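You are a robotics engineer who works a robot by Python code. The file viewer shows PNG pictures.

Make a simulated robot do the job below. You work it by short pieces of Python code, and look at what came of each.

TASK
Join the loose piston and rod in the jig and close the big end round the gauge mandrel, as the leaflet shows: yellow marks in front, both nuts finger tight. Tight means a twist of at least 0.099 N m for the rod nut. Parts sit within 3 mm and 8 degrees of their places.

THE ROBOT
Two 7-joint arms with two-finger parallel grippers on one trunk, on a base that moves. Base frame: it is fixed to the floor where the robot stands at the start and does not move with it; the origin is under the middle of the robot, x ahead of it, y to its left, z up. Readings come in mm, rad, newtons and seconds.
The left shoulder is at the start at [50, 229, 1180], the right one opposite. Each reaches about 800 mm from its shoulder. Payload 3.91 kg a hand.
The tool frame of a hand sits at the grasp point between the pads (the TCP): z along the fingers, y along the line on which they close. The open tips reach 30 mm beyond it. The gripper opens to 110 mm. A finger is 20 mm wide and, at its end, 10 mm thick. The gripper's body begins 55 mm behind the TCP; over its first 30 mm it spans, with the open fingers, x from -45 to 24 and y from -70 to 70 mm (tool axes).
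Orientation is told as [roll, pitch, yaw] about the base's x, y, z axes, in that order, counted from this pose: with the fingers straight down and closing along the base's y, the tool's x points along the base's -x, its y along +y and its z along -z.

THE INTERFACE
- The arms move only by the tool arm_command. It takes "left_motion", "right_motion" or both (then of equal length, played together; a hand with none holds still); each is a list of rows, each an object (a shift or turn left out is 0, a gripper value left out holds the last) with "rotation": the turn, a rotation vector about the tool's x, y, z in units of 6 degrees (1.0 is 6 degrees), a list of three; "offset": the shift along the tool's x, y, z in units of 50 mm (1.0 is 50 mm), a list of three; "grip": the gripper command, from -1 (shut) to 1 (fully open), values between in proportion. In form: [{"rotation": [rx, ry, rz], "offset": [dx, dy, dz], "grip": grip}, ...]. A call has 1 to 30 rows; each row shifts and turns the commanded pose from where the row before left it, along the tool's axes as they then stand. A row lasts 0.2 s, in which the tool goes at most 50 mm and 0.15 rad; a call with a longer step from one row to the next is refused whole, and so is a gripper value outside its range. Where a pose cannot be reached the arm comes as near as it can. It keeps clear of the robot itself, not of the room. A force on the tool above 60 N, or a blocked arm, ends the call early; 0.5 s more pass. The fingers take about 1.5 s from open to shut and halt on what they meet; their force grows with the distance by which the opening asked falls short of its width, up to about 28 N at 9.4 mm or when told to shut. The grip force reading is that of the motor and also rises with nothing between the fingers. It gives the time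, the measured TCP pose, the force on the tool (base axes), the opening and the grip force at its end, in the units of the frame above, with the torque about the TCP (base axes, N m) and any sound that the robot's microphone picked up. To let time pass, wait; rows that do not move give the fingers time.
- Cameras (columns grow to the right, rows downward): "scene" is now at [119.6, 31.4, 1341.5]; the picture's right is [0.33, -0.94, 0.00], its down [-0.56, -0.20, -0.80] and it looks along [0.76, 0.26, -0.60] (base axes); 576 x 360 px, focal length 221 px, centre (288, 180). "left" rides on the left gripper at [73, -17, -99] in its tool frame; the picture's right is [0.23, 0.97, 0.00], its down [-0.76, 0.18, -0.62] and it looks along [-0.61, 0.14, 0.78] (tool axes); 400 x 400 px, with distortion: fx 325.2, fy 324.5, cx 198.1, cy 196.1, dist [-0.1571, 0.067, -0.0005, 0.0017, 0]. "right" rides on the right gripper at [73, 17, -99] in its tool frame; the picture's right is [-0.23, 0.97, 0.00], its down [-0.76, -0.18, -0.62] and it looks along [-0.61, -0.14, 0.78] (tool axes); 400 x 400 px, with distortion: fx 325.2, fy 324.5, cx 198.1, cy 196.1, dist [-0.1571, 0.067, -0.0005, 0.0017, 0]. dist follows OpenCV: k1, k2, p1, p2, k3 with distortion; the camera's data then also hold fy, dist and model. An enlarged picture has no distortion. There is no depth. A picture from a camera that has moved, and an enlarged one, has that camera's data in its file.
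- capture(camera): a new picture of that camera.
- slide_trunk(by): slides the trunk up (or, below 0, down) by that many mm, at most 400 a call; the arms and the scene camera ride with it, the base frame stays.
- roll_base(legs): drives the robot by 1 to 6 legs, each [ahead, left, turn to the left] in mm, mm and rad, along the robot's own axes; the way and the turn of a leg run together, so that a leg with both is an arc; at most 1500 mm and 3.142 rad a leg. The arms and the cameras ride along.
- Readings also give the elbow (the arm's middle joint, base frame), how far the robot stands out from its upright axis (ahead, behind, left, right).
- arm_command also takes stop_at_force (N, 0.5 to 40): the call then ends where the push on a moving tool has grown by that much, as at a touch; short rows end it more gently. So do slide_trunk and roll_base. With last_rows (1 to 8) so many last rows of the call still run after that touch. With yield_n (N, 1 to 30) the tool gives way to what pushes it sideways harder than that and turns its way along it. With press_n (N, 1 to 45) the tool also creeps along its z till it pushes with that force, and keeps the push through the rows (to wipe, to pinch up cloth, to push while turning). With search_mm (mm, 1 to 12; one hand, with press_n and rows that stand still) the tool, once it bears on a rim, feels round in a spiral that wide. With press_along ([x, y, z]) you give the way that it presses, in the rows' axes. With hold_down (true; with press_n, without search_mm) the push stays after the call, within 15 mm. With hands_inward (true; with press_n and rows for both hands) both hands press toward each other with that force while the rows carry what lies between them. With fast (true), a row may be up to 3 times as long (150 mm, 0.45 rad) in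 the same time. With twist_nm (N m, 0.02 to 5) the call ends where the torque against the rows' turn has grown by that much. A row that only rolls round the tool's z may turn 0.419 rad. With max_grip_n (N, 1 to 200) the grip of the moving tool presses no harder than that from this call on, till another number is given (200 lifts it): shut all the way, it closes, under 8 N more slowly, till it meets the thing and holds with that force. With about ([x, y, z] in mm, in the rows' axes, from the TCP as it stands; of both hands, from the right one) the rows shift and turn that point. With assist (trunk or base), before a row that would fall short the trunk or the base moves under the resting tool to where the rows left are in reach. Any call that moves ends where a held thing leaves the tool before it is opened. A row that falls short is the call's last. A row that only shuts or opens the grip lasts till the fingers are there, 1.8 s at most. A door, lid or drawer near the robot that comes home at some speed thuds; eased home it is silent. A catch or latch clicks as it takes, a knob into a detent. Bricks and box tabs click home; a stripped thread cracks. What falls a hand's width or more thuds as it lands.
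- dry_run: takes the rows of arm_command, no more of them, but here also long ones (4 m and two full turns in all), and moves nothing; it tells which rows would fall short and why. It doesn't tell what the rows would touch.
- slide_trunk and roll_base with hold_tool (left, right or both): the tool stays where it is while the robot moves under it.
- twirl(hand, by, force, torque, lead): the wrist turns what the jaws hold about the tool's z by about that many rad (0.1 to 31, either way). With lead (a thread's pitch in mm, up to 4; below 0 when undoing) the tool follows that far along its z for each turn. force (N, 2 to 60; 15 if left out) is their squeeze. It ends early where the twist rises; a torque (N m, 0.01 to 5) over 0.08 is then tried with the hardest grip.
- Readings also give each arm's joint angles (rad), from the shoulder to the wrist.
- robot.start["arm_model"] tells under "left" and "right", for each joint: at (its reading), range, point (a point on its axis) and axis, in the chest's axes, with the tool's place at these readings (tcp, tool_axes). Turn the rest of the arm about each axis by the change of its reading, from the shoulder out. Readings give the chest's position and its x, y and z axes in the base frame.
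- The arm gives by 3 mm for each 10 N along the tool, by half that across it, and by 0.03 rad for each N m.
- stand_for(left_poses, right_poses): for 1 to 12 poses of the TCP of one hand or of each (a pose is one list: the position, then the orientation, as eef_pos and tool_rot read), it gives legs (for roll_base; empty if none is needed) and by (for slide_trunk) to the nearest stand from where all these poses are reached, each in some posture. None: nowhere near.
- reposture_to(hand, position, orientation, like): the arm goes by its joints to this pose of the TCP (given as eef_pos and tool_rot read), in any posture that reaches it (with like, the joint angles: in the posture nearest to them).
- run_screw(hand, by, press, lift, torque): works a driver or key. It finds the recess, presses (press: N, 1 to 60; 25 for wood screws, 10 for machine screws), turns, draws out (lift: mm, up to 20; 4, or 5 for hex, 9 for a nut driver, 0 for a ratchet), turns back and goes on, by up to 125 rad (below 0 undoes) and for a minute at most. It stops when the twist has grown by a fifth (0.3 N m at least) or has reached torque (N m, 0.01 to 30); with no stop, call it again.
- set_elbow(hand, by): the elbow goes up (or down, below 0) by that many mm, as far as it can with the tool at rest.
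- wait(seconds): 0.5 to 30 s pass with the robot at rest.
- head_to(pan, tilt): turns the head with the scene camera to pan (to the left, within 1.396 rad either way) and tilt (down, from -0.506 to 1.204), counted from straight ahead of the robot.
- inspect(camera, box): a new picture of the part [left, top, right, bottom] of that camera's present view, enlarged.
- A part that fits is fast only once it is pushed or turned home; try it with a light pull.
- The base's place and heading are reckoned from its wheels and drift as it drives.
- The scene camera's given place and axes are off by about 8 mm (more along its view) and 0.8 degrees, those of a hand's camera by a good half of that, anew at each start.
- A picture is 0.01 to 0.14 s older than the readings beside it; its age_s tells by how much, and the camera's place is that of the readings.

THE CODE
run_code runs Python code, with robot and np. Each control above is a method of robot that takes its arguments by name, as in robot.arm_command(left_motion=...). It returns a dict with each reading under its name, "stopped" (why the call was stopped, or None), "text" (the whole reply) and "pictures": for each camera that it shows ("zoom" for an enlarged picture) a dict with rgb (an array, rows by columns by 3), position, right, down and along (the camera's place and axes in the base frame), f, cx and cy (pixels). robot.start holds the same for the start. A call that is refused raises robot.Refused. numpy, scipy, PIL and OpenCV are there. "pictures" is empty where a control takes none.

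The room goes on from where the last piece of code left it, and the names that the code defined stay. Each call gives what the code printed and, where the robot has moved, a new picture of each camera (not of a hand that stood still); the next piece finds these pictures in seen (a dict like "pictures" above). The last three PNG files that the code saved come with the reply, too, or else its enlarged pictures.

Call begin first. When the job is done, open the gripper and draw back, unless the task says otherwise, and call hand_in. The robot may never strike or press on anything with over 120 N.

Request:
begin()

```text
The code runs in /workdir/runs/start0.
time_s: 0.0
left_eef_pos: [258.2, 240.0, 1247.4]
left_tool_rot: [-0.001, 0.0, 0.001]
left_wrist_force: [0.0, -0.3, -0.3]
left_moment: [-0.06, -0.01, 0.02]
left_finger_gap: 110.0
left_finger_force: 0.0
left_joint angles: [-0.047, 2.217, 0.812, 2.126, -0.63, 1.719, -2.213]
left_elbow: [71.0, 469.2, 1375.9]
right_eef_pos: [441.6, -57.1, 1206.3]
right_tool_rot: [0.0, -0.001, 0.0]
right_wrist_force: [0.0, -0.2, -0.1]
right_moment: [0.01, -0.01, -0.03]
right_finger_gap: 109.6
right_finger_force: 0.0
right_joint angles: [1.97, 0.349, -1.422, 1.473, -1.21, 1.878, -1.932]
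right_elbow: [324.0, -316.2, 1299.2]
trunk travel left (down, up): [-400.0, 103.0]
robot x, y, heading: [-2.7, -3.0, -0.005]
stands out: [486.0, 295.0, 540.0, 381.0]
chest position: [0.2, -0.7, 1179.4]
chest axes: [[1.0, 0.0, 0.0], [0.0, 1.0, 0.0], [0.0, 0.0, 1.0]]
head pan, tilt: [0.333, 0.639]
at 0 s; pictures: scene, right, left
```

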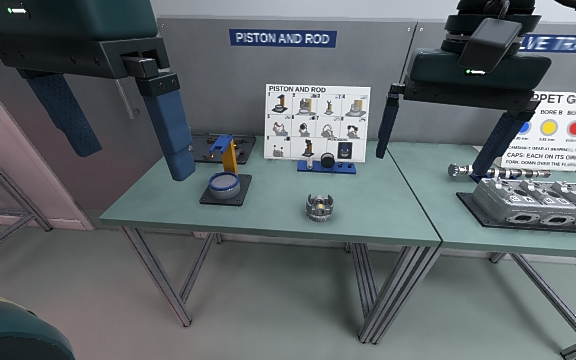

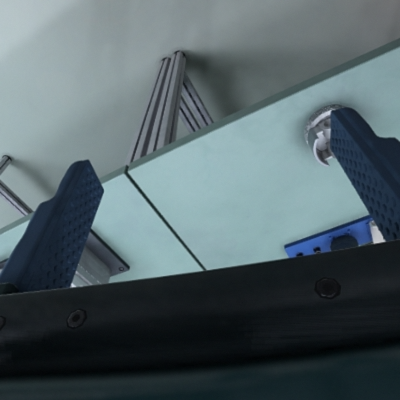

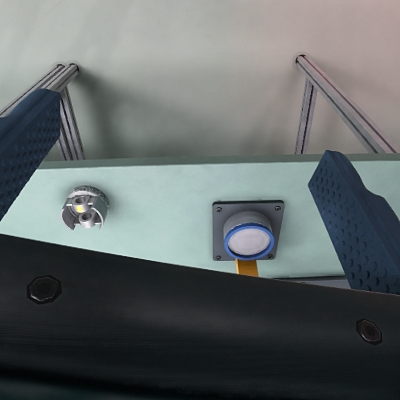

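```python
import numpy as np, cv2
from PIL import Image
print(robot.start.keys())
print(robot.start['arm_model'])
def save(p,name):
    Image.fromarray(np.asarray(p['rgb']).astype(np.uint8)).save(name)
r=robot.inspect(camera='scene',box=[255,78,380,168]); print(r['text']); print({k:v for k,v in r['pictures']['zoom'].items() if k!='rgb'}, r['pictures']['zoom']['rgb'].shape)
save(r['pictures']['zoom'],'a.png')
r=robot.inspect(camera='scene',box=[175,120,275,215]);save(r['pictures']['zoom'],'b.png')
r=robot.inspect(camera='scene',box=[280,135,375,230]);save(r['pictures']['zoom'],'c.png')
```

```text
dict_keys(['stopped', 'text', 'time_s', 'left_eef_pos', 'left_tool_rot', 'left_wrist_force', 'left_moment', 'left_finger_gap', 'left_finger_force', 'left_joint angles', 'left_elbow', 'right_eef_pos', 'right_tool_rot', 'right_wrist_force', 'right_moment', 'right_finger_gap', 'right_finger_force', 'right_joint angles', 'right_elbow', 'trunk travel left (down, up)', 'robot x, y, heading', 'stands out', 'chest position', 'chest axes', 'head pan, tilt', 'pictures', 'arm_model'])
{'left': {'at': [-0.04782, 2.21692, 0.8121, 2.12546, -0.63059, 1.71897, -2.21325], 'range': [[-1.15192, 2.96706], [-0.40143, 2.56563], [-2.56563, 2.56563], [0.03491, 2.51327], [-2.86234, 2.86234], [-2.00713, 2.00713], [-3.00197, 3.00197]], 'point': [[50.0, 164.6, 0.0], [50.0, 229.0, 0.0], [52.7, 303.3, 55.9], [73.2, 467.8, 197.3], [138.1, 400.7, 227.5], [259.0, 239.2, 257.5], [259.0, 239.2, 202.5]], 'axis': [[0.0, -1.0, 0.0], [0.9989, 0.0, -0.0477], [-0.0287, -0.7984, -0.6014], [0.6987, 0.4142, -0.5833], [-0.5925, 0.7919, -0.1474], [0.8007, 0.5991, -0.0001], [0.0003, -0.0002, 1.0]], 'slides': [False, False, False, False, False, False, False], 'tcp': [258.9, 239.2, 67.5], 'tool_axes': [[-1.0, 0.0001, 0.0003],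 [0.0001, 1.0, 0.0002], [-0.0003, 0.0002, -1.0]]}, 'right': {'at': [1.96995, 0.34889, -1.42209, 1.47376, -1.20882, 1.87745, -1.93156], 'range': [[-1.15192, 2.96706], [-0.40143, 2.56563], [-2.56563, 2.56563], [0.03491, 2.51327], [-2.86234, 2.86234], [-2.00713, 2.00713], [-3.00197, 3.00197]], 'point': [[50.0, -164.6, 0.0], [50.0, -229.0, 0.0], [130.5, -260.8, 34.0], [323.5, -316.4, 118.6], [372.6, -239.4, 154.3], [441.3, -57.5, 215.9], [441.3, -57.5, 160.9]], 'axis': [[0.0, -1.0, 0.0], [0.3886, 0.0, -0.9214], [0.8659, -0.3419, 0.3652], [-0.431, -0.1392, 0.8916], [0.3367, 0.8918, 0.302], [-0.9355, 0.3532, 0.0002], [-0.0001, 0.0002, -1.0]], 'slides': [False, False, False, False, False, False, False], 'tcp': [441.3, -57.4, 25.9], 'tool_axes': [[-1.0, 0.0002, 0.0001], [0.0002, 1.0, 0.0002], [-0.0001, 0.0002, -1.0]]}}
4.00 times; it has an f, cx and cy of its own
{'position': array([ 119.6,   31.4, 1341.5]), 'right': array([ 0.3277, -0.9448,  0.    ]), 'down': array([-0.5632, -0.1953, -0.8029]), 'along': array([ 0.7586,  0.2631, -0.5961]), 'f': 884.6, 'cx': 170.0, 'cy': 408.0, 'age_s': 0.037} (360, 576, 3)
at 0 s; pictures: a.png, b.png, c.png
```

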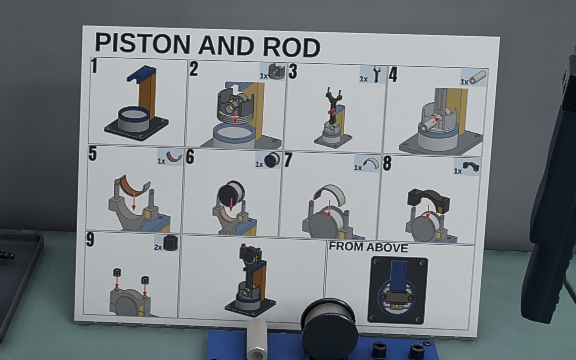

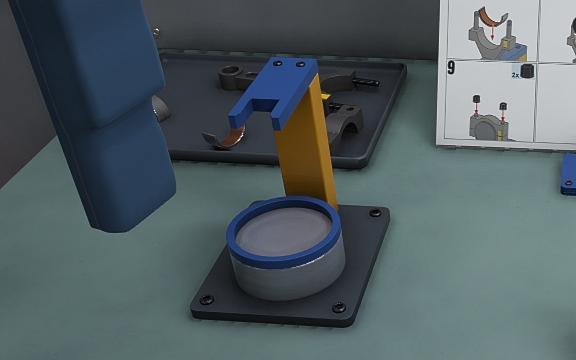

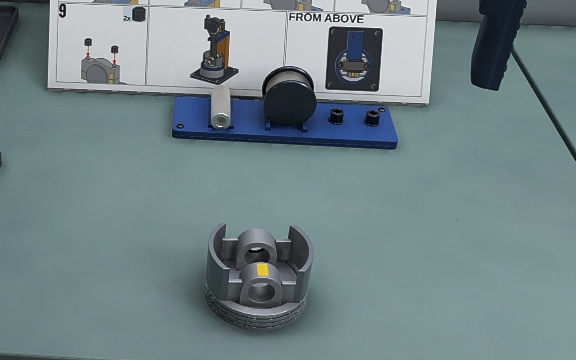

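```python
def zoom(cam,box,name,up=1):
    r=robot.inspect(camera=cam,box=box); p=r['pictures']['zoom']
    im=Image.fromarray(np.asarray(p['rgb']).astype(np.uint8))
    if up!=1: im=im.resize((int(im.width*up),int(im.height*up)),Image.LANCZOS)
    im.save(name); return p
zoom('scene',[262,88,322,126],'a.png',2)
zoom('scene',[312,90,372,128],'b.png',2)
zoom('scene',[262,122,372,165],'c.png',2)
```

```text
at 0 s; pictures: a.png, b.png, c.png
```

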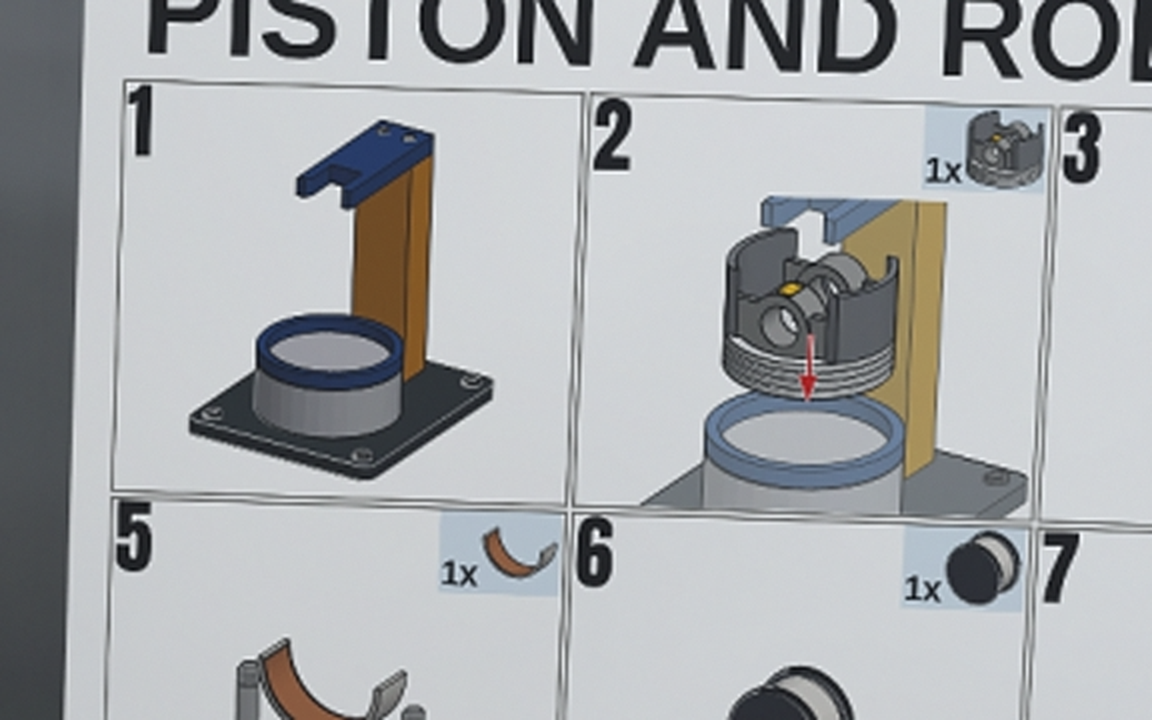

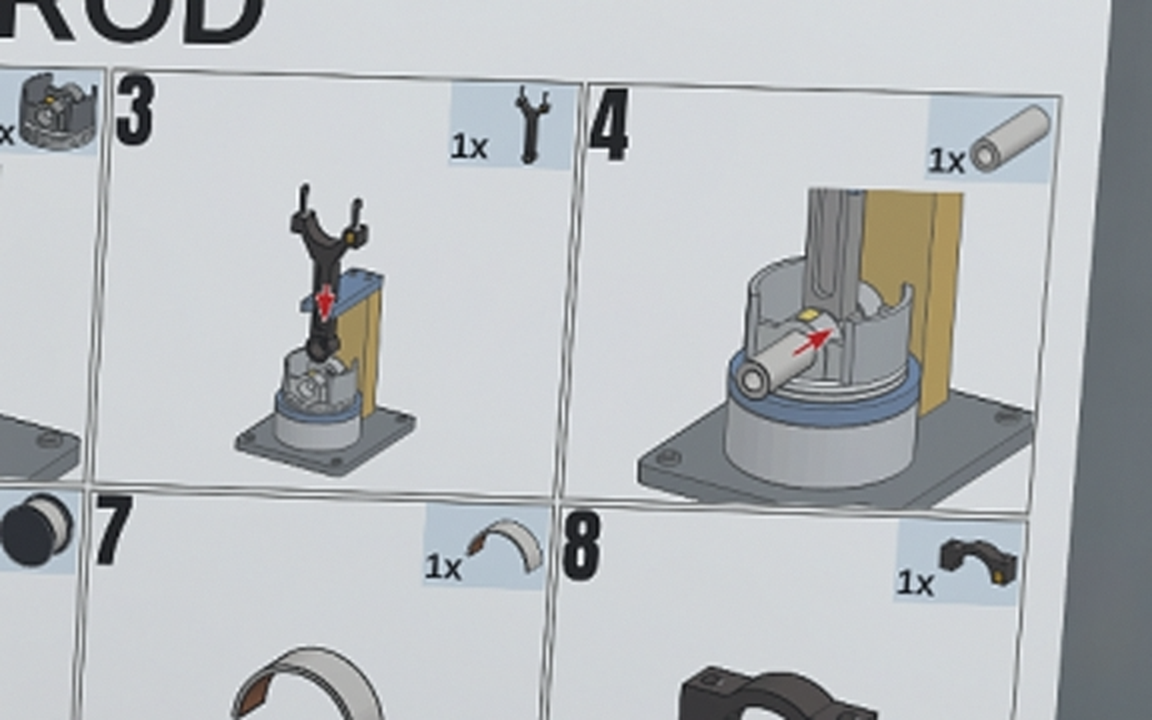

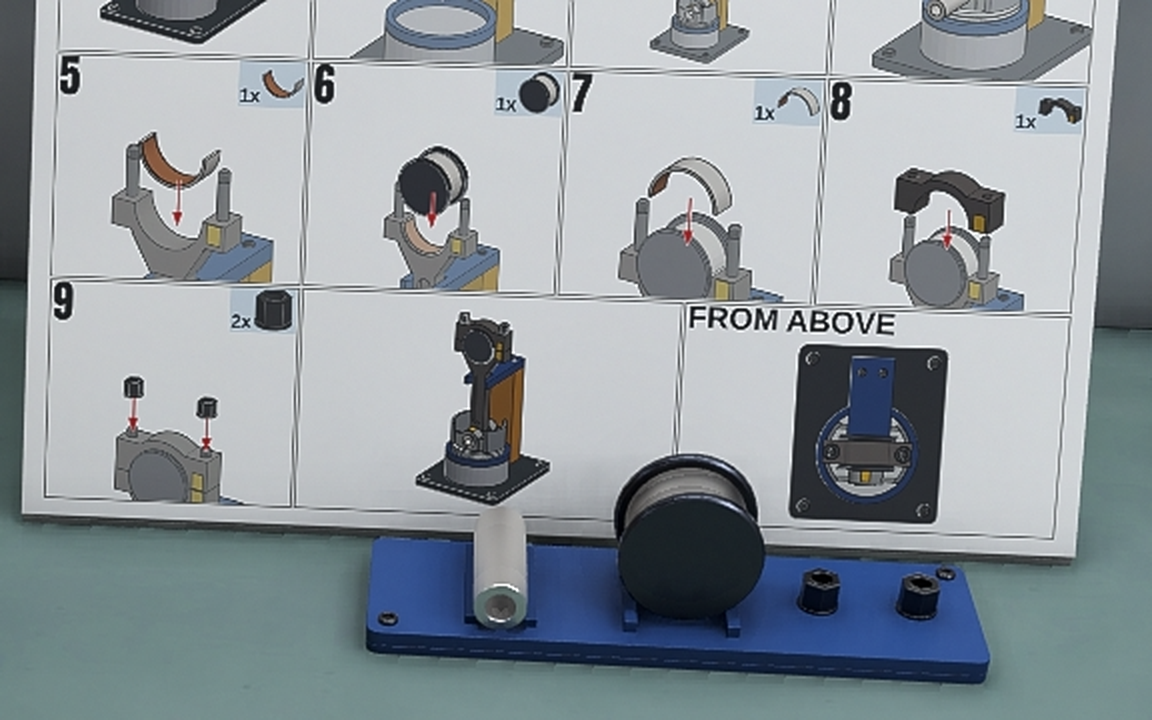

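```python
from scipy.spatial.transform import Rotation as Rot
S0=robot.start['pictures']
for k,p in S0.items(): print(k,{a:b for a,b in p.items() if a!='rgb'})
def ray(p,u,v):
    fx=p['f']; fy=p.get('fy',fx) or fx
    if p.get('dist') is not None and np.any(p['dist']):
        K=np.array([[fx,0,p['cx']],[0,fy,p['cy']],[0,0,1.]])
        x,y=cv2.undistortPointsIter(np.array([[[u,v]]],float),K,np.array(p['dist'],float),None,None,(3,50,1e-9))[0,0]
    else: x,y=(u-p['cx'])/fx,(v-p['cy'])/fy
    d=np.array(p['along'])+x*np.array(p['right'])+y*np.array(p['down'])
    return np.array(p['position'],float),d/np.linalg.norm(d)
def proj(p,X):
    X=np.atleast_2d(np.array(X,float)); d=X-np.array(p['position'])
    c=np.stack([d@p['right'],d@p['down'],d@p['along']],1)
    fx=p['f']; fy=p.get('fy',fx) or fx
    K=np.array([[fx,0,p['cx']],[0,fy,p['cy']],[0,0,1.]])
    dist=np.array(p['dist'],float) if p.get('dist') is not None else np.zeros(5)
    return cv2.projectPoints(c,np.zeros(3),np.zeros(3),K,dist)[0][:,0]
def onz(p,u,v,z):
    o,d=ray(p,u,v); return o+d*(z-o[2])/d[2]
def onplane(p,u,v,ax,val):
    o,d=ray(p,u,v); return o+d*(val-o[ax])/d[ax]
def tri(obs):
    A=np.zeros((3,3));b=np.zeros(3);rs=[]
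    for p,u,v in obs:
        o,d=ray(p,u,v);M=np.eye(3)-np.outer(d,d);A+=M;b+=M@o;rs.append((o,M))
    X=np.linalg.solve(A,b); return X,[round(float(np.linalg.norm(M@(X-o))),2) for o,M in rs]
np.set_printoptions(precision=2,suppress=True,linewidth=160)
print(tri([(S0['scene'],320.5,206),(S0['left'],81,209)]))
print(tri([(S0['scene'],224,181),(S0['left'],249,241)]))
print(tri([(S0['scene'],203,199),(S0['left'],277,208)]))
print(tri([(S0['scene'],440,242),(S0['right'],127,167)]))
```

```text
scene {'position': array([ 119.6,   31.4, 1341.5]), 'right': array([ 0.3277, -0.9448,  0.    ]), 'down': array([-0.5632, -0.1953, -0.8029]), 'along': array([ 0.7586,  0.2631, -0.5961]), 'f': 221.2, 'cx': 288.0, 'cy': 180.0, 'age_s': 0.037}
right {'position': array([ 368.7,  -41.5, 1303.2]), 'right': array([0.228 , 0.9737, 0.0013]), 'down': array([ 0.7612, -0.1791,  0.6233]), 'along': array([ 0.6071, -0.1411, -0.782 ]), 'f': 325.2, 'cx': 198.1, 'cy': 196.1, 'fy': 324.5, 'dist': array([-0.1571,  0.067 , -0.0005,  0.0017,  0.    ]), 'model': 'radial', 'age_s': 0.029}
left {'position': array([ 184.4,  222. , 1346.2]), 'right': array([-2.268e-01,  9.740e-01,  2.000e-04]), 'down': array([0.7623, 0.1774, 0.6225]), 'along': array([ 0.6062,  0.1414, -0.7826]), 'f': 325.2, 'cx': 198.1, 'cy': 196.1, 'fy': 324.5, 'dist': array([-0.1571,  0.067 , -0.0005,  0.0017,  0.    ]), 'model': 'radial', 'age_s': 0.046}
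(array([612.18,  97.29, 889.25]), [5.24, 5.24])
(array([611.23, 426.01, 901.23]), [4.32, 4.32])
(array([539.42, 463.18, 871.66]), [5.52, 5.52])
(array([ 654.44, -247.48,  810.23]), [6.08, 6.08])
at 0 s; pictures: none, as the robot has not moved
```

```python
for z in (830,850,870):
    print(z,'scene',onz(S0['scene'],100,218,z),onz(S0['scene'],440,241,z))
    print('   left',onz(S0['left'],45,169,z),onz(S0['left'],398,160,z))
    print('   right',onz(S0['right'],129,169,z),onz(S0['right'],398,47,z))
zoom('left',[190,180,310,300],'a.png',2)
zoom('left',[40,160,140,260],'b.png',2)
zoom('scene',[150,110,270,185],'c.png',2)
```

```text
830 scene [386.72 750.92 830.  ] [ 637.95 -243.89  830.  ]
   left [586.18   5.93 830.  ] [407.49 675.91 830.  ]
   right [ 648.78 -231.3   830.  ] [534.06 215.65 830.  ]
850 scene [376.28 722.78 850.  ] [ 617.69 -233.13  850.  ]
   left [570.61  14.31 850.  ] [398.85 658.32 850.  ]
   right [ 636.94 -223.28  850.  ] [527.07 204.79 850.  ]
870 scene [365.83 694.65 870.  ] [ 597.42 -222.36  870.  ]
   left [555.05  22.68 870.  ] [390.2  640.73 870.  ]
   right [ 625.1  -215.26  870.  ] [520.09 193.92 870.  ]
at 0 s; pictures: a.png, b.png, c.png
```

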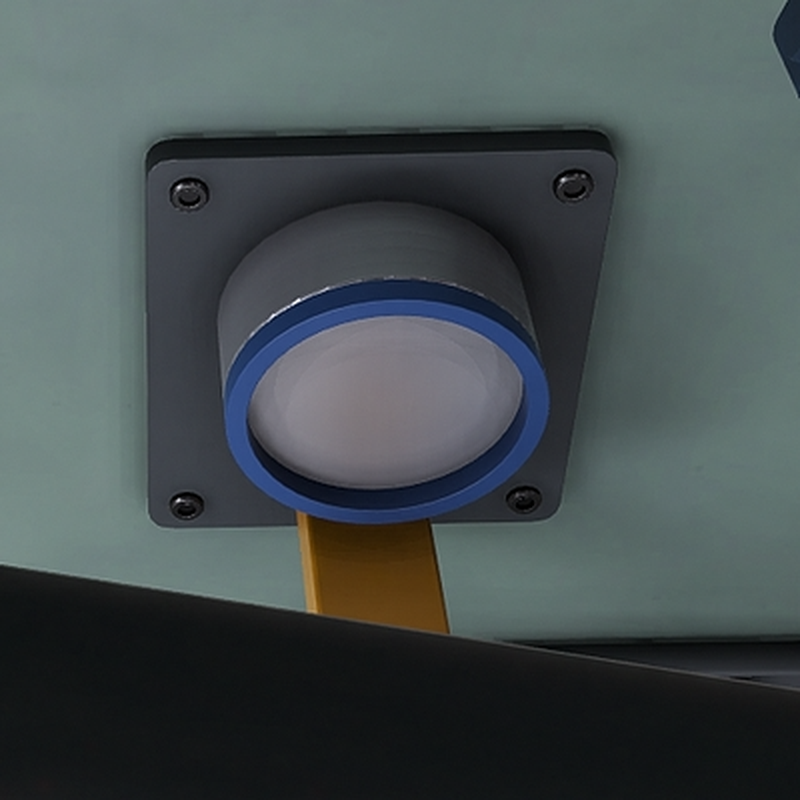

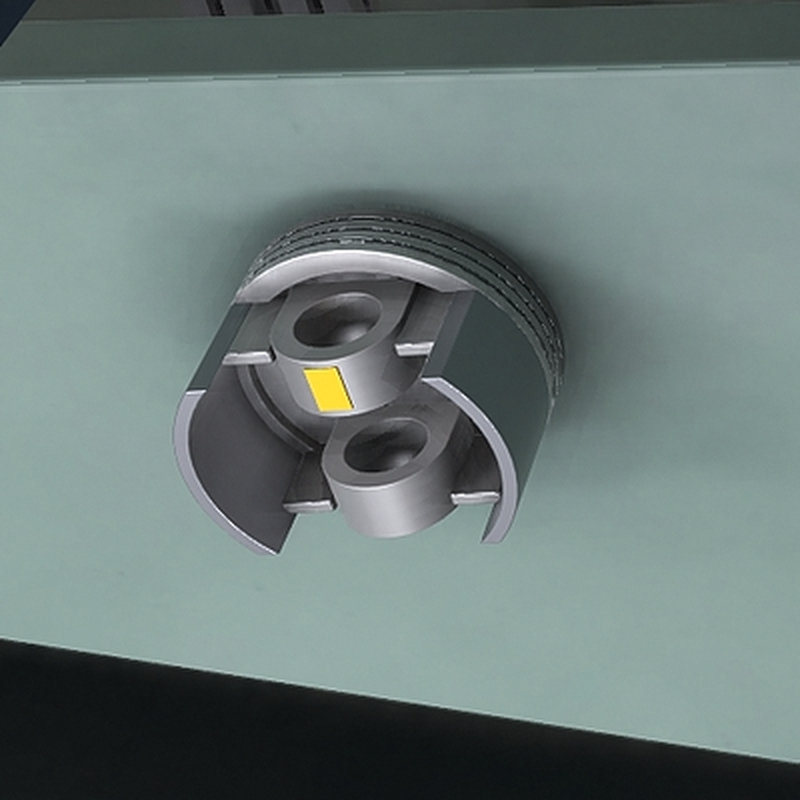

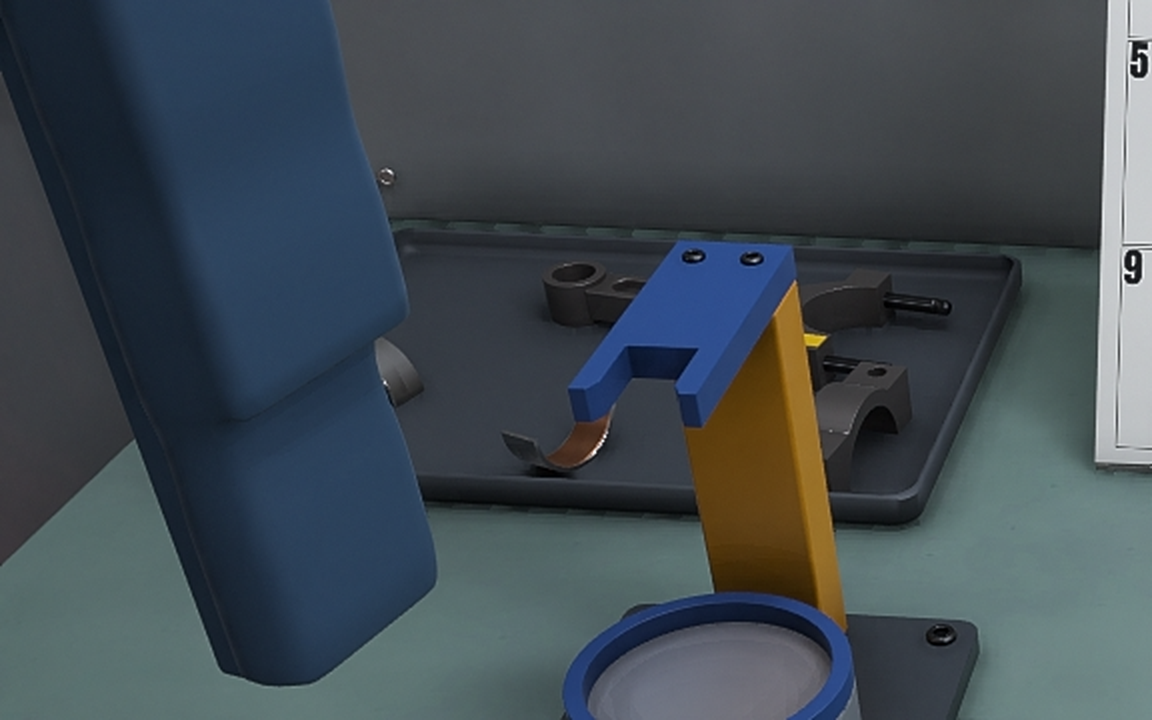

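```python
th=0.255
def tf(X): 
    X=np.array(X); return np.array([X[0]*np.cos(th)+X[1]*np.sin(th),-X[0]*np.sin(th)+X[1]*np.cos(th),X[2]])
sc=S0['scene']
for n,(u,v,z) in dict(edgeL=(100,218,850),edgeR=(440,241,850),backwall=(262,136,850),tray_fr=(245.5,164,850),tray_br=(256,137,860),tray_bl=(192,134,860),rod_small=(210,138.5,875),rod_big=(242,143,870),shell=(209,157,855),cap=(239,152,870),shell2=(190,149,865),pin=(309.5,163,875),mandrel=(328,161,885),nut1=(340,166,865),nut2=(350,166.5,865),leafL=(264,158,850),leafR=(365,162,850),piston=(319.5,213,850),nest=(224,182,900)).items():
    print(n,tf(onz(sc,u,v,z)))
r=robot.head_to(pan=1.0,tilt=0.7); print(r['text'])
```

```text
edgeL [546.43 604.5  850.  ]
edgeR [ 538.91 -381.4   850.  ]
backwall [1147.87  213.93  850.  ]
tray_fr [880.31 236.06 850.  ]
tray_br [1113.48  237.21  860.  ]
tray_bl [1122.06  567.57  860.  ]
rod_small [1049.55  443.79  875.  ]
rod_big [1025.66  284.47  870.  ]
shell [915.25 402.76 855.  ]
cap [942.   276.76 870.  ]
shell2 [960.04 504.21 865.  ]
pin [868.95 -26.02 875.  ]
mandrel [873.37 -97.65 885.  ]
nut1 [ 872.17 -146.72  865.  ]
nut2 [ 871.62 -185.58  865.  ]
leafL [933.85 167.85 850.  ]
leafR [ 935.05 -259.04  850.  ]
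piston [620.04 -58.64 850.  ]
nest [688.75 257.24 900.  ]
time_s: 1.4
left_eef_pos: [258.2, 240.0, 1247.4]
left_tool_rot: [-0.001, 0.0, 0.001]
left_wrist_force: [-0.4, 0.6, 0.5]
left_moment: [-0.02, -0.02, -0.01]
left_finger_gap: 110.0
left_finger_force: 0.0
left_joint angles: [-0.047, 2.217, 0.812, 2.126, -0.63, 1.719, -2.213]
left_elbow: [71.0, 469.2, 1375.9]
right_eef_pos: [441.6, -57.1, 1206.3]
right_tool_rot: [0.0, -0.001, 0.0]
right_wrist_force: [0.1, 0.1, -0.2]
right_moment: [0.0, 0.02, 0.0]
right_finger_gap: 109.6
right_finger_force: 0.1
right_joint angles: [1.97, 0.349, -1.422, 1.473, -1.21, 1.878, -1.932]
right_elbow: [324.0, -316.2, 1299.2]
trunk travel left (down, up): [-400.0, 103.0]
robot x, y, heading: [-2.7, -3.0, -0.005]
stands out: [486.0, 295.0, 540.0, 381.0]
chest position: [0.2, -0.7, 1179.4]
chest axes: [[1.0, 0.0, 0.0], [0.0, 1.0, 0.0], [0.0, 0.0, 1.0]]
head pan, tilt: [0.998, 0.7]
at 1 s; pictures: scene
```

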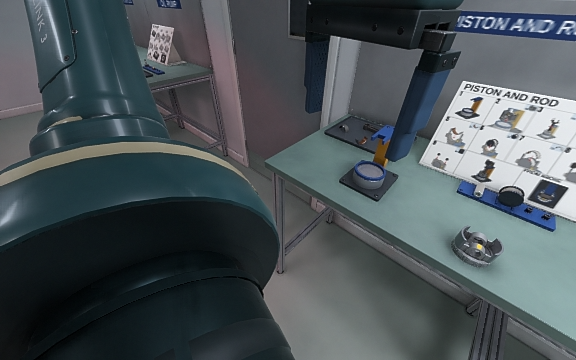

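```python
r=robot.head_to(pan=0.0,tilt=1.2)
def bt(a,l,z): return [a*np.cos(th)-l*np.sin(th),a*np.sin(th)+l*np.cos(th),z]
for poses in ([bt(1030,350,870)+[0,0,th]], [bt(1030,350,870)+[0,-0.5,th]], [bt(915,400,860)+[0,0,th],bt(960,504,860)+[0,0,th],bt(690,257,1100)+[0,0,th]]):
    try:
        q=robot.stand_for(left_poses=[[float(x) for x in p] for p in poses]); print(q['text'] if isinstance(q,dict) else q)
    except Exception as e: print(e)
```

```text
legs: [[300.0, 225.0, 0.0], [0.0, 0.0, -0.524]]
by: -100.0
legs: [[300.0, 225.0, 0.0]]
by: -100.0
legs: [[300.0, 375.0, 0.0]]
by: 0.0
at 3 s; pictures: scene
```

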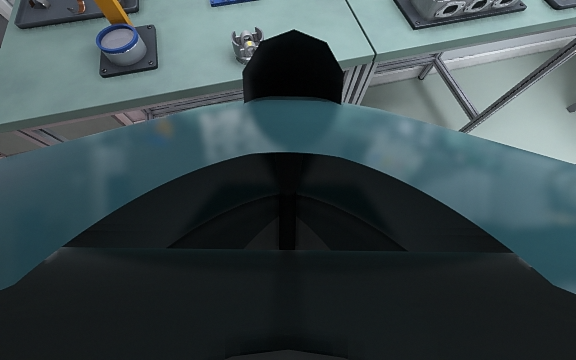

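```python
import time
robot.head_to(pan=0.0,tilt=0.75)
r=robot.roll_base(legs=[[0,0,0.26],[190,170,0]]); print(r['text'])
```

```text
time_s: 7.5
left_eef_pos: [331.2, 506.1, 1248.2]
left_tool_rot: [0.0, 0.002, 0.251]
left_wrist_force: [0.5, -0.4, -0.4]
left_moment: [0.01, -0.02, 0.01]
left_finger_gap: 110.0
left_finger_force: 0.1
left_joint angles: [-0.047, 2.217, 0.812, 2.126, -0.63, 1.719, -2.213]
left_elbow: [97.2, 682.6, 1377.9]
right_eef_pos: [581.8, 264.7, 1206.4]
right_tool_rot: [0.001, 0.001, 0.249]
right_wrist_force: [0.3, -0.5, -0.2]
right_moment: [0.02, -0.01, 0.01]
right_finger_gap: 109.6
right_finger_force: 0.1
right_joint angles: [1.97, 0.349, -1.422, 1.473, -1.208, 1.878, -1.932]
right_elbow: [534.4, -18.4, 1298.2]
trunk travel left (down, up): [-400.0, 103.0]
robot x, y, heading: [141.5, 211.9, 0.244]
stands out: [486.0, 295.0, 539.0, 381.0]
chest position: [139.2, 211.7, 1180.2]
chest axes: [[0.969, 0.2469, 0.0007], [-0.2469, 0.969, 0.0007], [-0.0005, -0.0008, 1.0]]
head pan, tilt: [0.002, 0.75]
at 8 s; pictures: scene, right, left
```

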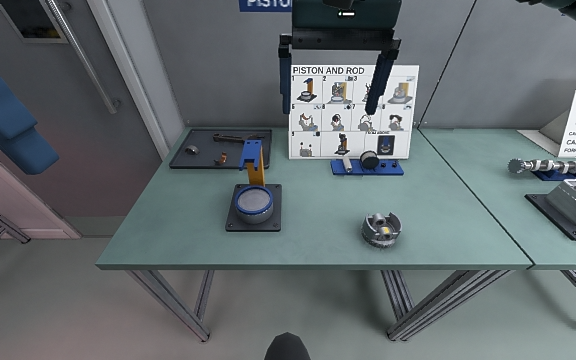

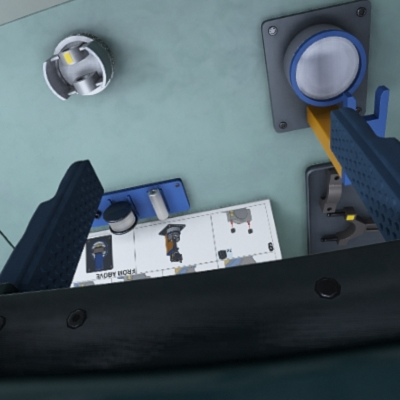

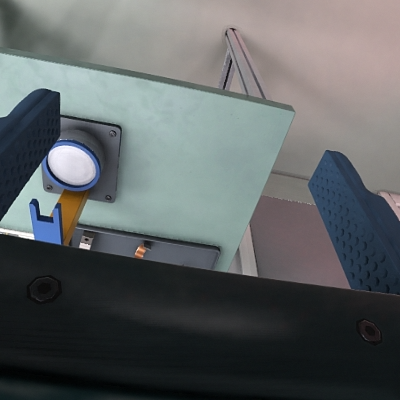

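```python
lib=r'''
import numpy as np, cv2, time
from PIL import Image, ImageDraw
from scipy.spatial.transform import Rotation as Rot
from scipy.optimize import least_squares
R0=np.diag([-1.,1,-1])
def Rz(a): return Rot.from_euler('z',a).as_matrix()
def Rx(a): return Rot.from_euler('x',a).as_matrix()
def Ry(a): return Rot.from_euler('y',a).as_matrix()
D=np.pi/180
# bench frame: X_T = FR['R'] @ X_base + FR['t']
def toT(X): return FR['R']@np.array(X,float)+FR['t']
def toB(X): return FR['R'].T@(np.array(X,float)-FR['t'])
def upd(r):
    for k,v in r.items():
        if k not in('pictures','text'): ST[k]=v
    return r
def pose(h,r=None):
    r=r or ST
    return toT(r[h+'_eef_pos']), FR['R']@Rot.from_euler('xyz',r[h+'_tool_rot']).as_matrix()@R0
def basepose(p,R):
    e=Rot.from_matrix(FR['R'].T@R@R0.T).as_euler('xyz')
    return [float(x) for x in toB(p)],[float(x) for x in e]
def ori(z,x):
    z=np.array(z,float);z/=np.linalg.norm(z);x=np.array(x,float);x-=z*(x@z);x/=np.linalg.norm(x)
    return np.stack([x,np.cross(z,x),z],1)
def mkrows(p0,Ra,p1,Rb,step=40.,astep=0.13,n=None,grip=None):
    rv=Rot.from_matrix(Ra.T@Rb).as_rotvec(); d=np.array(p1,float)-p0
    if n is None: n=max(1,int(np.ceil(max(np.linalg.norm(d)/step,np.linalg.norm(rv)/astep))))
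    rows=[];R=Ra.copy()
    for i in range(n):
        row={'offset':[float(x) for x in R.T@d/n/50],'rotation':[float(x) for x in rv/n/(6*D)]}
        if grip is not None: row['grip']=float(grip)
        rows.append(row); R=R@Rot.from_rotvec(rv/n).as_matrix()
    return rows
def force(h): return FR['R']@np.array(ST[h+'_wrist_force'])
def moment(h): return FR['R']@np.array(ST[h+'_moment'])
def show(h):
    p,R=pose(h)
    print(h,'p',p.round(1),'z',R[:,2].round(3),'x',R[:,0].round(3),'F',force(h).round(1),'M',moment(h).round(2),'gap',ST[h+'_finger_gap'],'gf',ST[h+'_finger_force'],'q',np.array(ST[h+'_joint angles']).round(2),'elb',toT(ST[h+'_elbow']).round(0))
def extra(r):
    keys=set(k for k in robot.start.keys())
    for l in r['text'].split('\n'):
        if l.split(':')[0] not in keys: print('   >',l)
def cmd(h,rows,**kw):
    r=upd(robot.arm_command(**{h+'_motion':rows},**kw)); extra(r)
    if r['stopped']: print('STOPPED',r['stopped'])
    return r
def goto(h,p=None,R=None,step=40.,astep=0.13,grip=None,quiet=False,still=0,**kw):
    p0,Ra=pose(h)
    p=p0 if p is None else np.array(p,float); R=Ra if R is None else R
    rows=mkrows(p0,Ra,p,R,step,astep,grip=grip)+[{}]*still
    for i in range(0,len(rows),30):
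        r=cmd(h,rows[i:i+30],**kw)
        if r['stopped']: break
    p1,R1=pose(h)
    if not quiet: 
        show(h); print('   err',(p1-p).round(2),'rot err deg',(Rot.from_matrix(R1@R.T).as_rotvec()/D).round(2))
    return r
def dry(h,*wps):
    p0,Ra=pose(h); rows=[]
    for p,R in wps:
        R=Ra if R is None else R
        rows+=mkrows(p0,Ra,p,R,n=max(1,min(6,28//len(wps)))); p0,Ra=np.array(p,float),R
    q=robot.dry_run(**{h+'_motion':rows}); print(q['text']); return q
def rel(h,d,**kw):
    p0,Ra=pose(h); return cmd(h,mkrows(p0,Ra,p0+np.array(d,float),Ra,kw.pop('step',20.))+[{}]*kw.pop('still',0),**kw)
def gval(mm): return float(np.clip(mm/55.-1,-1,1))
def grip(h,mm,**kw):
    r=cmd(h,[{'grip':gval(mm)}],**kw); print(h,'gap',ST[h+'_finger_gap'],'gf',ST[h+'_finger_force'],'F',force(h).round(1)); return r
'''
open('lib1.py','w').write(lib); exec(lib)
FR={'R':Rz(-0.247),'t':np.zeros(3)}; ST={}
upd(r); show('left'); show('right')
DOWN=R0.copy()
goto('left',[450,400,1230],DOWN)
goto('left',[450,400,1230],DOWN)
goto('right',[560,-60,1206],DOWN)
goto('right',[560,-60,1206],DOWN)
```

```text
left p [ 444.9  409.8 1248.2] z [-0. -0. -1.] x [-1. -0.  0.] F [ 0.4 -0.5 -0.4] M [ 0.   -0.02  0.01] gap 110.0 gf 0.1 q [-0.05  2.22  0.81  2.13 -0.63  1.72 -2.21] elb [ 261.  638. 1378.]
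right p [ 628.9  114.4 1206.4] z [-0.  0. -1.] x [-1. -0.  0.] F [ 0.2 -0.6 -0.2] M [ 0.02 -0.01  0.01] gap 109.6 gf 0.1 q [ 1.97  0.35 -1.42  1.47 -1.21  1.88 -1.93] elb [ 514. -149. 1298.]
   > left joints allow a turn about the tool's z of: [1.047, -5.411]
left p [ 452.   401.1 1230.1] z [-0.  0. -1.] x [-1. -0.  0.] F [-0.8  0.7  0.1] M [ 0.02 -0.01  0.  ] gap 110.0 gf 0.0 q [-0.08  2.24  0.81  2.16 -0.65  1.65 -2.19] elb [ 268.  634. 1379.]
   err [1.98 1.07 0.1 ] rot err deg [0.11 0.23 0.23]
   > left joints allow a turn about the tool's z of: [1.047, -5.411]
left p [ 448.7  398.5 1231.2] z [ 0.01  0.   -1.  ] x [-1.    0.01 -0.01] F [0.1 0.5 0.3] M [0. 0. 0.] gap 110.0 gf 0.0 q [-0.08  2.24  0.81  2.17 -0.65  1.64 -2.19] elb [ 265.  632. 1382.]
   err [-1.25 -1.52  1.2 ] rot err deg [ 0.06 -0.52 -0.34]
   > right joints allow a turn about the tool's z of: [5.411, -0.873]
right p [ 560.4  -54.4 1207.7] z [ 0.  0. -1.] x [-1. -0. -0.] F [ 0.4 -0.1  0. ] M [0.   0.04 0.01] gap 109.6 gf 0.2 q [ 2.18  0.93 -1.59  1.9  -1.06  1.88 -2.09] elb [ 405. -296. 1293.]
   err [0.42 5.63 1.7 ] rot err deg [ 0.11 -0.06  0.11]
   > right joints allow a turn about the tool's z of: [5.411, -0.873]
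right p [ 559.4  -63.4 1203.7] z [-0.  0. -1.] x [-1. -0.  0.] F [0.3 0.2 0.8] M [ 0.02 -0.    0.01] gap 109.6 gf 0.0 q [ 2.17  0.95 -1.59  1.91 -1.07  1.89 -2.1 ] elb [ 401. -299. 1290.]
   err [-0.62 -3.39 -2.3 ] rot err deg [0.06 0.06 0.11]
at 11 s; pictures: scene, right, left
```

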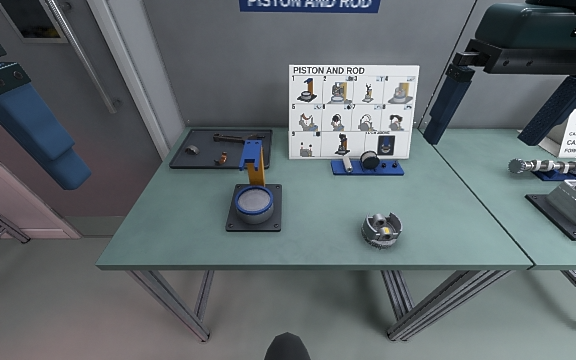

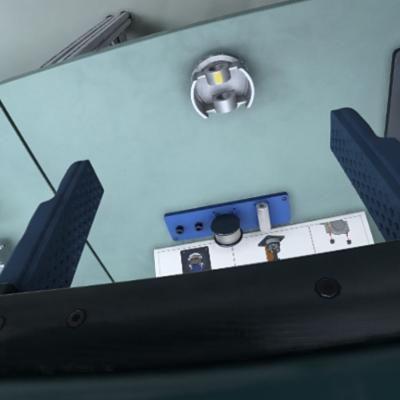

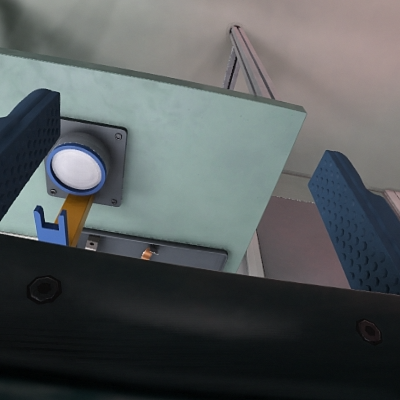

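```python
upd(robot.wait(seconds=1)); show('left'); show('right')
cmd('right',[{}]*3); show('right')
upd(robot.wait(seconds=1));show('right')
rel('right',[0,40,0]); show('right')
upd(robot.wait(seconds=1));show('right')
rel('right',[0,-40,0],still=2); show('right')
upd(robot.wait(seconds=1));show('right')
rel('right',[0,1,0],still=2); show('right')
rel('right',[0,1,0],still=2); show('right')
rel('right',[0,1,0],still=2); show('right')
rel('right',[0,-1,0],still=2); show('right')
rel('right',[0,-1,0],still=2); show('right')
rel('right',[0,-1,0],still=2); show('right')
print(ST['time_s'])
```

```text
left p [ 449.6  398.7 1229.5] z [ 0.01  0.   -1.  ] x [-1.    0.01 -0.01] F [0.2 0.  0. ] M [0.02 0.03 0.  ] gap 110.0 gf 0.1 q [-0.08  2.24  0.81  2.17 -0.65  1.64 -2.19] elb [ 264.  636. 1380.]
right p [ 559.6  -63.  1203.7] z [-0.  0. -1.] x [-1. -0.  0.] F [0.4 0.1 0.2] M [0.   0.02 0.02] gap 109.6 gf 0.0 q [ 2.17  0.95 -1.59  1.91 -1.07  1.89 -2.1 ] elb [ 401. -299. 1290.]
   > left_mean force: [0.11, -0.07, -0.46]
   > right_mean force: [0.26, -0.26, 0.05]
   > right joints allow a turn about the tool's z of: [5.411, -0.873]
right p [ 559.6  -63.  1203.7] z [-0.  0. -1.] x [-1. -0.  0.] F [-0.1  0.2  0.2] M [ 0.    0.04 -0.02] gap 109.6 gf 0.1 q [ 2.17  0.95 -1.59  1.91 -1.07  1.89 -2.1 ] elb [ 401. -299. 1290.]
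right p [ 559.6  -63.  1203.7] z [-0.  0. -1.] x [-1. -0.  0.] F [ 0.3  0.3 -0.6] M [-0.01 -0.01  0.  ] gap 109.6 gf 0.1 q [ 2.17  0.95 -1.59  1.91 -1.07  1.89 -2.1 ] elb [ 401. -299. 1290.]
   > right joints allow a turn about the tool's z of: [5.411, -1.047]
right p [ 557.6  -26.2 1203.8] z [-0.  0. -1.] x [-1. -0.  0.] F [0.3 1.3 0.9] M [-0.01  0.    0.02] gap 109.6 gf 0.1 q [ 2.16  0.85 -1.57  1.91 -1.04  1.85 -2.01] elb [ 423. -276. 1303.]
right p [ 557.6  -26.3 1203.8] z [-0.  0. -1.] x [-1. -0.  0.] F [-0.1  0.5 -0.1] M [0.02 0.   0.  ] gap 109.6 gf 0.0 q [ 2.16  0.85 -1.57  1.91 -1.04  1.85 -2.01] elb [ 423. -280. 1303.]
   > left_mean force: [-0.02, 0.18, -0.59]
   > right_mean force: [-0.33, -0.35, 0.38]
   > right joints allow a turn about the tool's z of: [5.411, -0.873]
right p [ 559.   -65.8 1204.6] z [-0.  0. -1.] x [-1. -0.  0.] F [-0.5  0.2 -0.1] M [0.03 0.02 0.02] gap 109.6 gf 0.1 q [ 2.15  0.96 -1.56  1.91 -1.08  1.9  -2.1 ] elb [ 403. -300. 1287.]
right p [ 559.   -65.8 1204.6] z [-0.  0. -1.] x [-1. -0.  0.] F [0.1 0.4 1. ] M [-0.01  0.    0.02] gap 109.6 gf 0.0 q [ 2.15  0.96 -1.56  1.91 -1.07  1.9  -2.1 ] elb [ 402. -299. 1290.]
   > left_mean force: [0.3, -0.32, -0.31]
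   > right_mean force: [0.26, 0.16, -0.13]
   > right joints allow a turn about the tool's z of: [5.411, -0.873]
right p [ 557.7  -64.4 1203.6] z [-0.  0. -1.] x [-1. -0.  0.] F [-0.2  0.1 -0.4] M [ 0.01 -0.01 -0.02] gap 109.6 gf 0.0 q [ 2.15  0.95 -1.56  1.91 -1.07  1.9  -2.1 ] elb [ 406. -299. 1287.]
   > left_mean force: [0.03, 0.2, -0.2]
   > right_mean force: [0.04, -0.1, -0.29]
   > right joints allow a turn about the tool's z of: [5.411, -0.873]
right p [ 558.8  -64.2 1205.7] z [-0.  0. -1.] x [-1. -0.  0.] F [-0.1  0.3  0. ] M [ 0.02 -0.   -0.01] gap 109.6 gf 0.0 q [ 2.17  0.95 -1.59  1.91 -1.07  1.89 -2.1 ] elb [ 401. -298. 1292.]
   > left_mean force: [0.53, 0.65, -0.26]
   > right_mean force: [-0.09, 0.16, 0.16]
   > right joints allow a turn about the tool's z of: [5.411, -0.873]
right p [ 560.2  -62.8 1204.8] z [-0.  0. -1.] x [-1. -0.  0.] F [-0.1  0.5 -0.9] M [-0.02  0.01 -0.02] gap 109.6 gf 0.2 q [ 2.17  0.95 -1.58  1.91 -1.07  1.89 -2.1 ] elb [ 403. -298. 1293.]
   > left_mean force: [-0.04, -0.06, -0.1]
   > right_mean force: [0.11, -0.03, 0.19]
   > right joints allow a turn about the tool's z of: [5.411, -0.873]
right p [ 559.1  -63.9 1203.8] z [-0.  0. -1.] x [-1. -0.  0.] F [ 0.5  0.2 -0.8] M [-0.05  0.02  0.  ] gap 109.6 gf 0.0 q [ 2.17  0.95 -1.59  1.91 -1.07  1.89 -2.1 ] elb [ 404. -298. 1289.]
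   > left_mean force: [-0.03, -0.43, -0.1]
   > right_mean force: [-0.59, -0.36, 0.01]
   > right joints allow a turn about the tool's z of: [5.411, -0.873]
right p [ 559.2  -64.  1203.9] z [-0.  0. -1.] x [-1. -0.  0.] F [0.9 0.1 0. ] M [ 0.02 -0.04  0.03] gap 109.6 gf 0.0 q [ 2.17  0.95 -1.58  1.91 -1.07  1.89 -2.1 ] elb [ 404. -298. 1289.]
   > left_mean force: [-0.41, 0.08, 0.03]
   > right_mean force: [0.15, -0.32, 0.08]
   > right joints allow a turn about the tool's z of: [5.411, -0.873]
right p [ 559.9  -64.6 1204.2] z [-0.  0. -1.] x [-1. -0.  0.] F [ 0.4 -0.  -1.3] M [0.03 0.   0.  ] gap 109.6 gf 0.0 q [ 2.17  0.95 -1.58  1.91 -1.07  1.89 -2.11] elb [ 398. -300. 1294.]
21.4
at 21 s; pictures: scene
```

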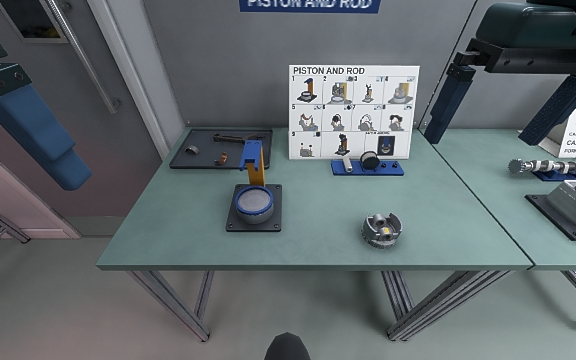

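```python
lib2=r'''
CAL={'left':np.zeros(6),'right':np.zeros(6),'scene':np.zeros(6)}   # camera-frame shift, rotvec
def camT(p):
    Rm=np.stack([p['right'],p['down'],p['along']],1); Rm=Rot.from_matrix(Rm).as_matrix()
    return toT(p['position']),FR['R']@Rm
def corr(c,o,Rm,cal=None):
    cal=CAL[c] if cal is None else cal
    return o+Rm@cal[:3],Rm@Rot.from_rotvec(cal[3:]).as_matrix()
def setcam(v,o,Rc):
    Rv=Rc@v['Rcv']; v['position']=o; v['right'],v['down'],v['along']=Rv[:,0],Rv[:,1],Rv[:,2]; return v
VIEWS={}
def look(c,X,size,N=900,up=None,name=None,H=None,kmax=6.):
    H=H or N
    base=robot.capture(camera=c)['pictures'][c]
    o0,Rm0=camT(base); o,Rc=corr(c,o0,Rm0)
    X=np.array(X,float); d=X-o; dist=np.linalg.norm(d); d/=dist
    if up is None: up=[0,0,1.] if abs(d[2])<0.9 else [1.,0,0]
    up=np.array(up,float); dn=-(up-d*(up@d)); dn/=np.linalg.norm(dn); Rv=np.stack([np.cross(dn,d),dn,d],1)
    f=N*dist/size; Rcv=Rc.T@Rv
    Kv=np.array([[f,0,(N-1)/2],[0,f,(H-1)/2],[0,0,1]])
    hh,ww=base['rgb'].shape[:2]
    g=np.array([[u,v,1.] for u in np.linspace(0,N-1,41) for v in np.linspace(0,H-1,41)])
    dc=(Rcv@np.linalg.inv(Kv)@g.T).T; dc=dc[dc[:,2]>0.3]
    K=np.array([[base['f'],0,base['cx']],[0,base.get('fy',base['f']),base['cy']],[0,0,1.]])
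    uv=cv2.projectPoints(dc,np.zeros(3),np.zeros(3),K,np.array(base.get('dist',np.zeros(5)),float))[0][:,0]
    uv=uv[(uv[:,0]>-10)&(uv[:,0]<ww+10)&(uv[:,1]>-10)&(uv[:,1]<hh+10)]
    img=np.zeros((H,N,3),np.float32); wt=np.zeros((H,N),np.float32)
    if len(uv):
        k=float(np.clip(f/base['f'],1,kmax)); tw,th_=ww/k,hh/k
        lo=np.maximum(uv.min(0)-3,0); hi=np.minimum(uv.max(0)+3,[ww,hh])
        def cs(a,b,t,m):
            if b-a<=t*0.97: return [min(max((a+b)/2,t/2),m-t/2)]
            return list(np.linspace(a+t/2,b-t/2,int(np.ceil((b-a-t)/(t*0.85)))+1)) if b-a>t else [min(max((a+b)/2,t/2),m-t/2)]
        for cu in cs(lo[0],hi[0],tw,ww):
            for cv_ in cs(lo[1],hi[1],th_,hh):
                if not np.any((abs(uv[:,0]-cu)<tw/2)&(abs(uv[:,1]-cv_)<th_/2)): continue
                box=[max(0,cu-tw/2),max(0,cv_-th_/2),min(ww,cu+tw/2),min(hh,cv_+th_/2)]
                z=robot.inspect(camera=c,box=[int(round(b)) for b in box])['pictures']['zoom']
                Rz_=Rot.from_matrix(np.stack([z['right'],z['down'],z['along']],1)).as_matrix(); Rb=Rot.from_matrix(np.stack([base['right'],base['down'],base['along']],1)).as_matrix()
                Kz=np.array([[z['f'],0,z['cx']+PIXOFF],[0,z.get('fy',z['f']),z['cy']+PIXOFF],[0,0,1.]])
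                Hm=Kz@Rcv@np.linalg.inv(Kv)
                zh,zw=z['rgb'].shape[:2]
                yy,xx=np.mgrid[:zh,:zw]; w=np.minimum(np.minimum(xx,zw-1-xx),np.minimum(yy,zh-1-yy)).astype(np.float32).clip(0,25)
                a=cv2.warpPerspective(np.asarray(z['rgb']).astype(np.float32),Hm,(N,H),flags=cv2.INTER_CUBIC|cv2.WARP_INVERSE_MAP,borderMode=cv2.BORDER_REPLICATE)
                b=cv2.warpPerspective(w,Hm,(N,H),flags=cv2.INTER_LINEAR|cv2.WARP_INVERSE_MAP)
                img+=a*b[...,None]; wt+=b
    img=(img/np.maximum(wt,1e-6)[...,None]).clip(0,255).astype(np.uint8)
    v={'rgb':img,'f':f,'cx':(N-1)/2,'cy':(H-1)/2,'Rcv':Rcv,'o0':o0,'Rm0':Rm0,'cam':c}
    if c!='scene': v['tool']=pose(c)
    setcam(v,o,Rc)
    if name: VIEWS[name]=v; out(v,name)
    return v
PIXOFF=-0.5
def out(v,name,pts=None,lines=None,gamma=0.75,crop=None,scale=1):
    im=(255*(v['rgb']/255.)**gamma).astype(np.uint8); off=np.zeros(2)
    if crop is not None: im=im[crop[1]:crop[3],crop[0]:crop[2]]; off=np.array(crop[:2])
    im=np.ascontiguousarray(im)
    if scale!=1: im=cv2.resize(im,None,fx=scale,fy=scale,interpolation=cv2.INTER_CUBIC)
    T=lambda q:(q-off+0.5)*scale-0.5
    for L in (lines or []):
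        q=T(proj(v,L)); cv2.polylines(im,[np.round(q.clip(-1e4,1e4)*16).astype(np.int32)],False,(255,0,0),1,cv2.LINE_AA,4)
    if pts is not None:
        for q in T(proj(v,pts)): cv2.drawMarker(im,tuple(int(round(x)) for x in q),(0,255,0),cv2.MARKER_CROSS,9,1)
    Image.fromarray(im).save(name+'.png')
'''
open('lib2.py','w').write(lib2); exec(lib2)
z=robot.inspect(camera='left',box=[100,100,200,200])['pictures']['zoom']; print({a:b for a,b in z.items() if a!='rgb'})
z=robot.inspect(camera='left',box=[150,150,250,250])['pictures']['zoom']; print({a:b for a,b in z.items() if a!='rgb'})
z=robot.inspect(camera='scene',box=[216,135,360,225])['pictures']['zoom']; print({a:b for a,b in z.items() if a!='rgb'})
t=time.time()
v1=look('scene',[700,257,950],300,name='s1'); print(time.time()-t)
v2=look('left',[700,257,950],300,name='l1'); print(time.time()-t)
v3=look('scene',[1000,400,860],450,N=1200,H=700,name='s2'); print(time.time()-t)
```

```text
{'position': array([ 270.4,  460.8, 1327.9]), 'right': array([-0.45,  0.89, -0.  ]), 'down': array([0.69, 0.35, 0.63]), 'along': array([ 0.56,  0.28, -0.78]), 'f': 1262.5, 'cx': 392.3, 'cy': 384.3, 'age_s': 0.022}
{'position': array([ 270.4,  460.8, 1327.9]), 'right': array([-0.45,  0.89, -0.  ]), 'down': array([0.69, 0.35, 0.63]), 'along': array([ 0.56,  0.28, -0.78]), 'f': 1287.6, 'cx': 192.5, 'cy': 184.0, 'age_s': 0.022}
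{'position': array([ 256.5,  241.3, 1332. ]), 'right': array([ 0.25, -0.97,  0.  ]), 'down': array([-0.66, -0.17, -0.73]), 'along': array([ 0.71,  0.18, -0.68]), 'f': 884.6, 'cx': 288.0, 'cy': 180.0, 'age_s': 0.046}
9.62240982055664
24.026737451553345
29.268887519836426
at 21 s; pictures: s1.png, l1.png, s2.png
```

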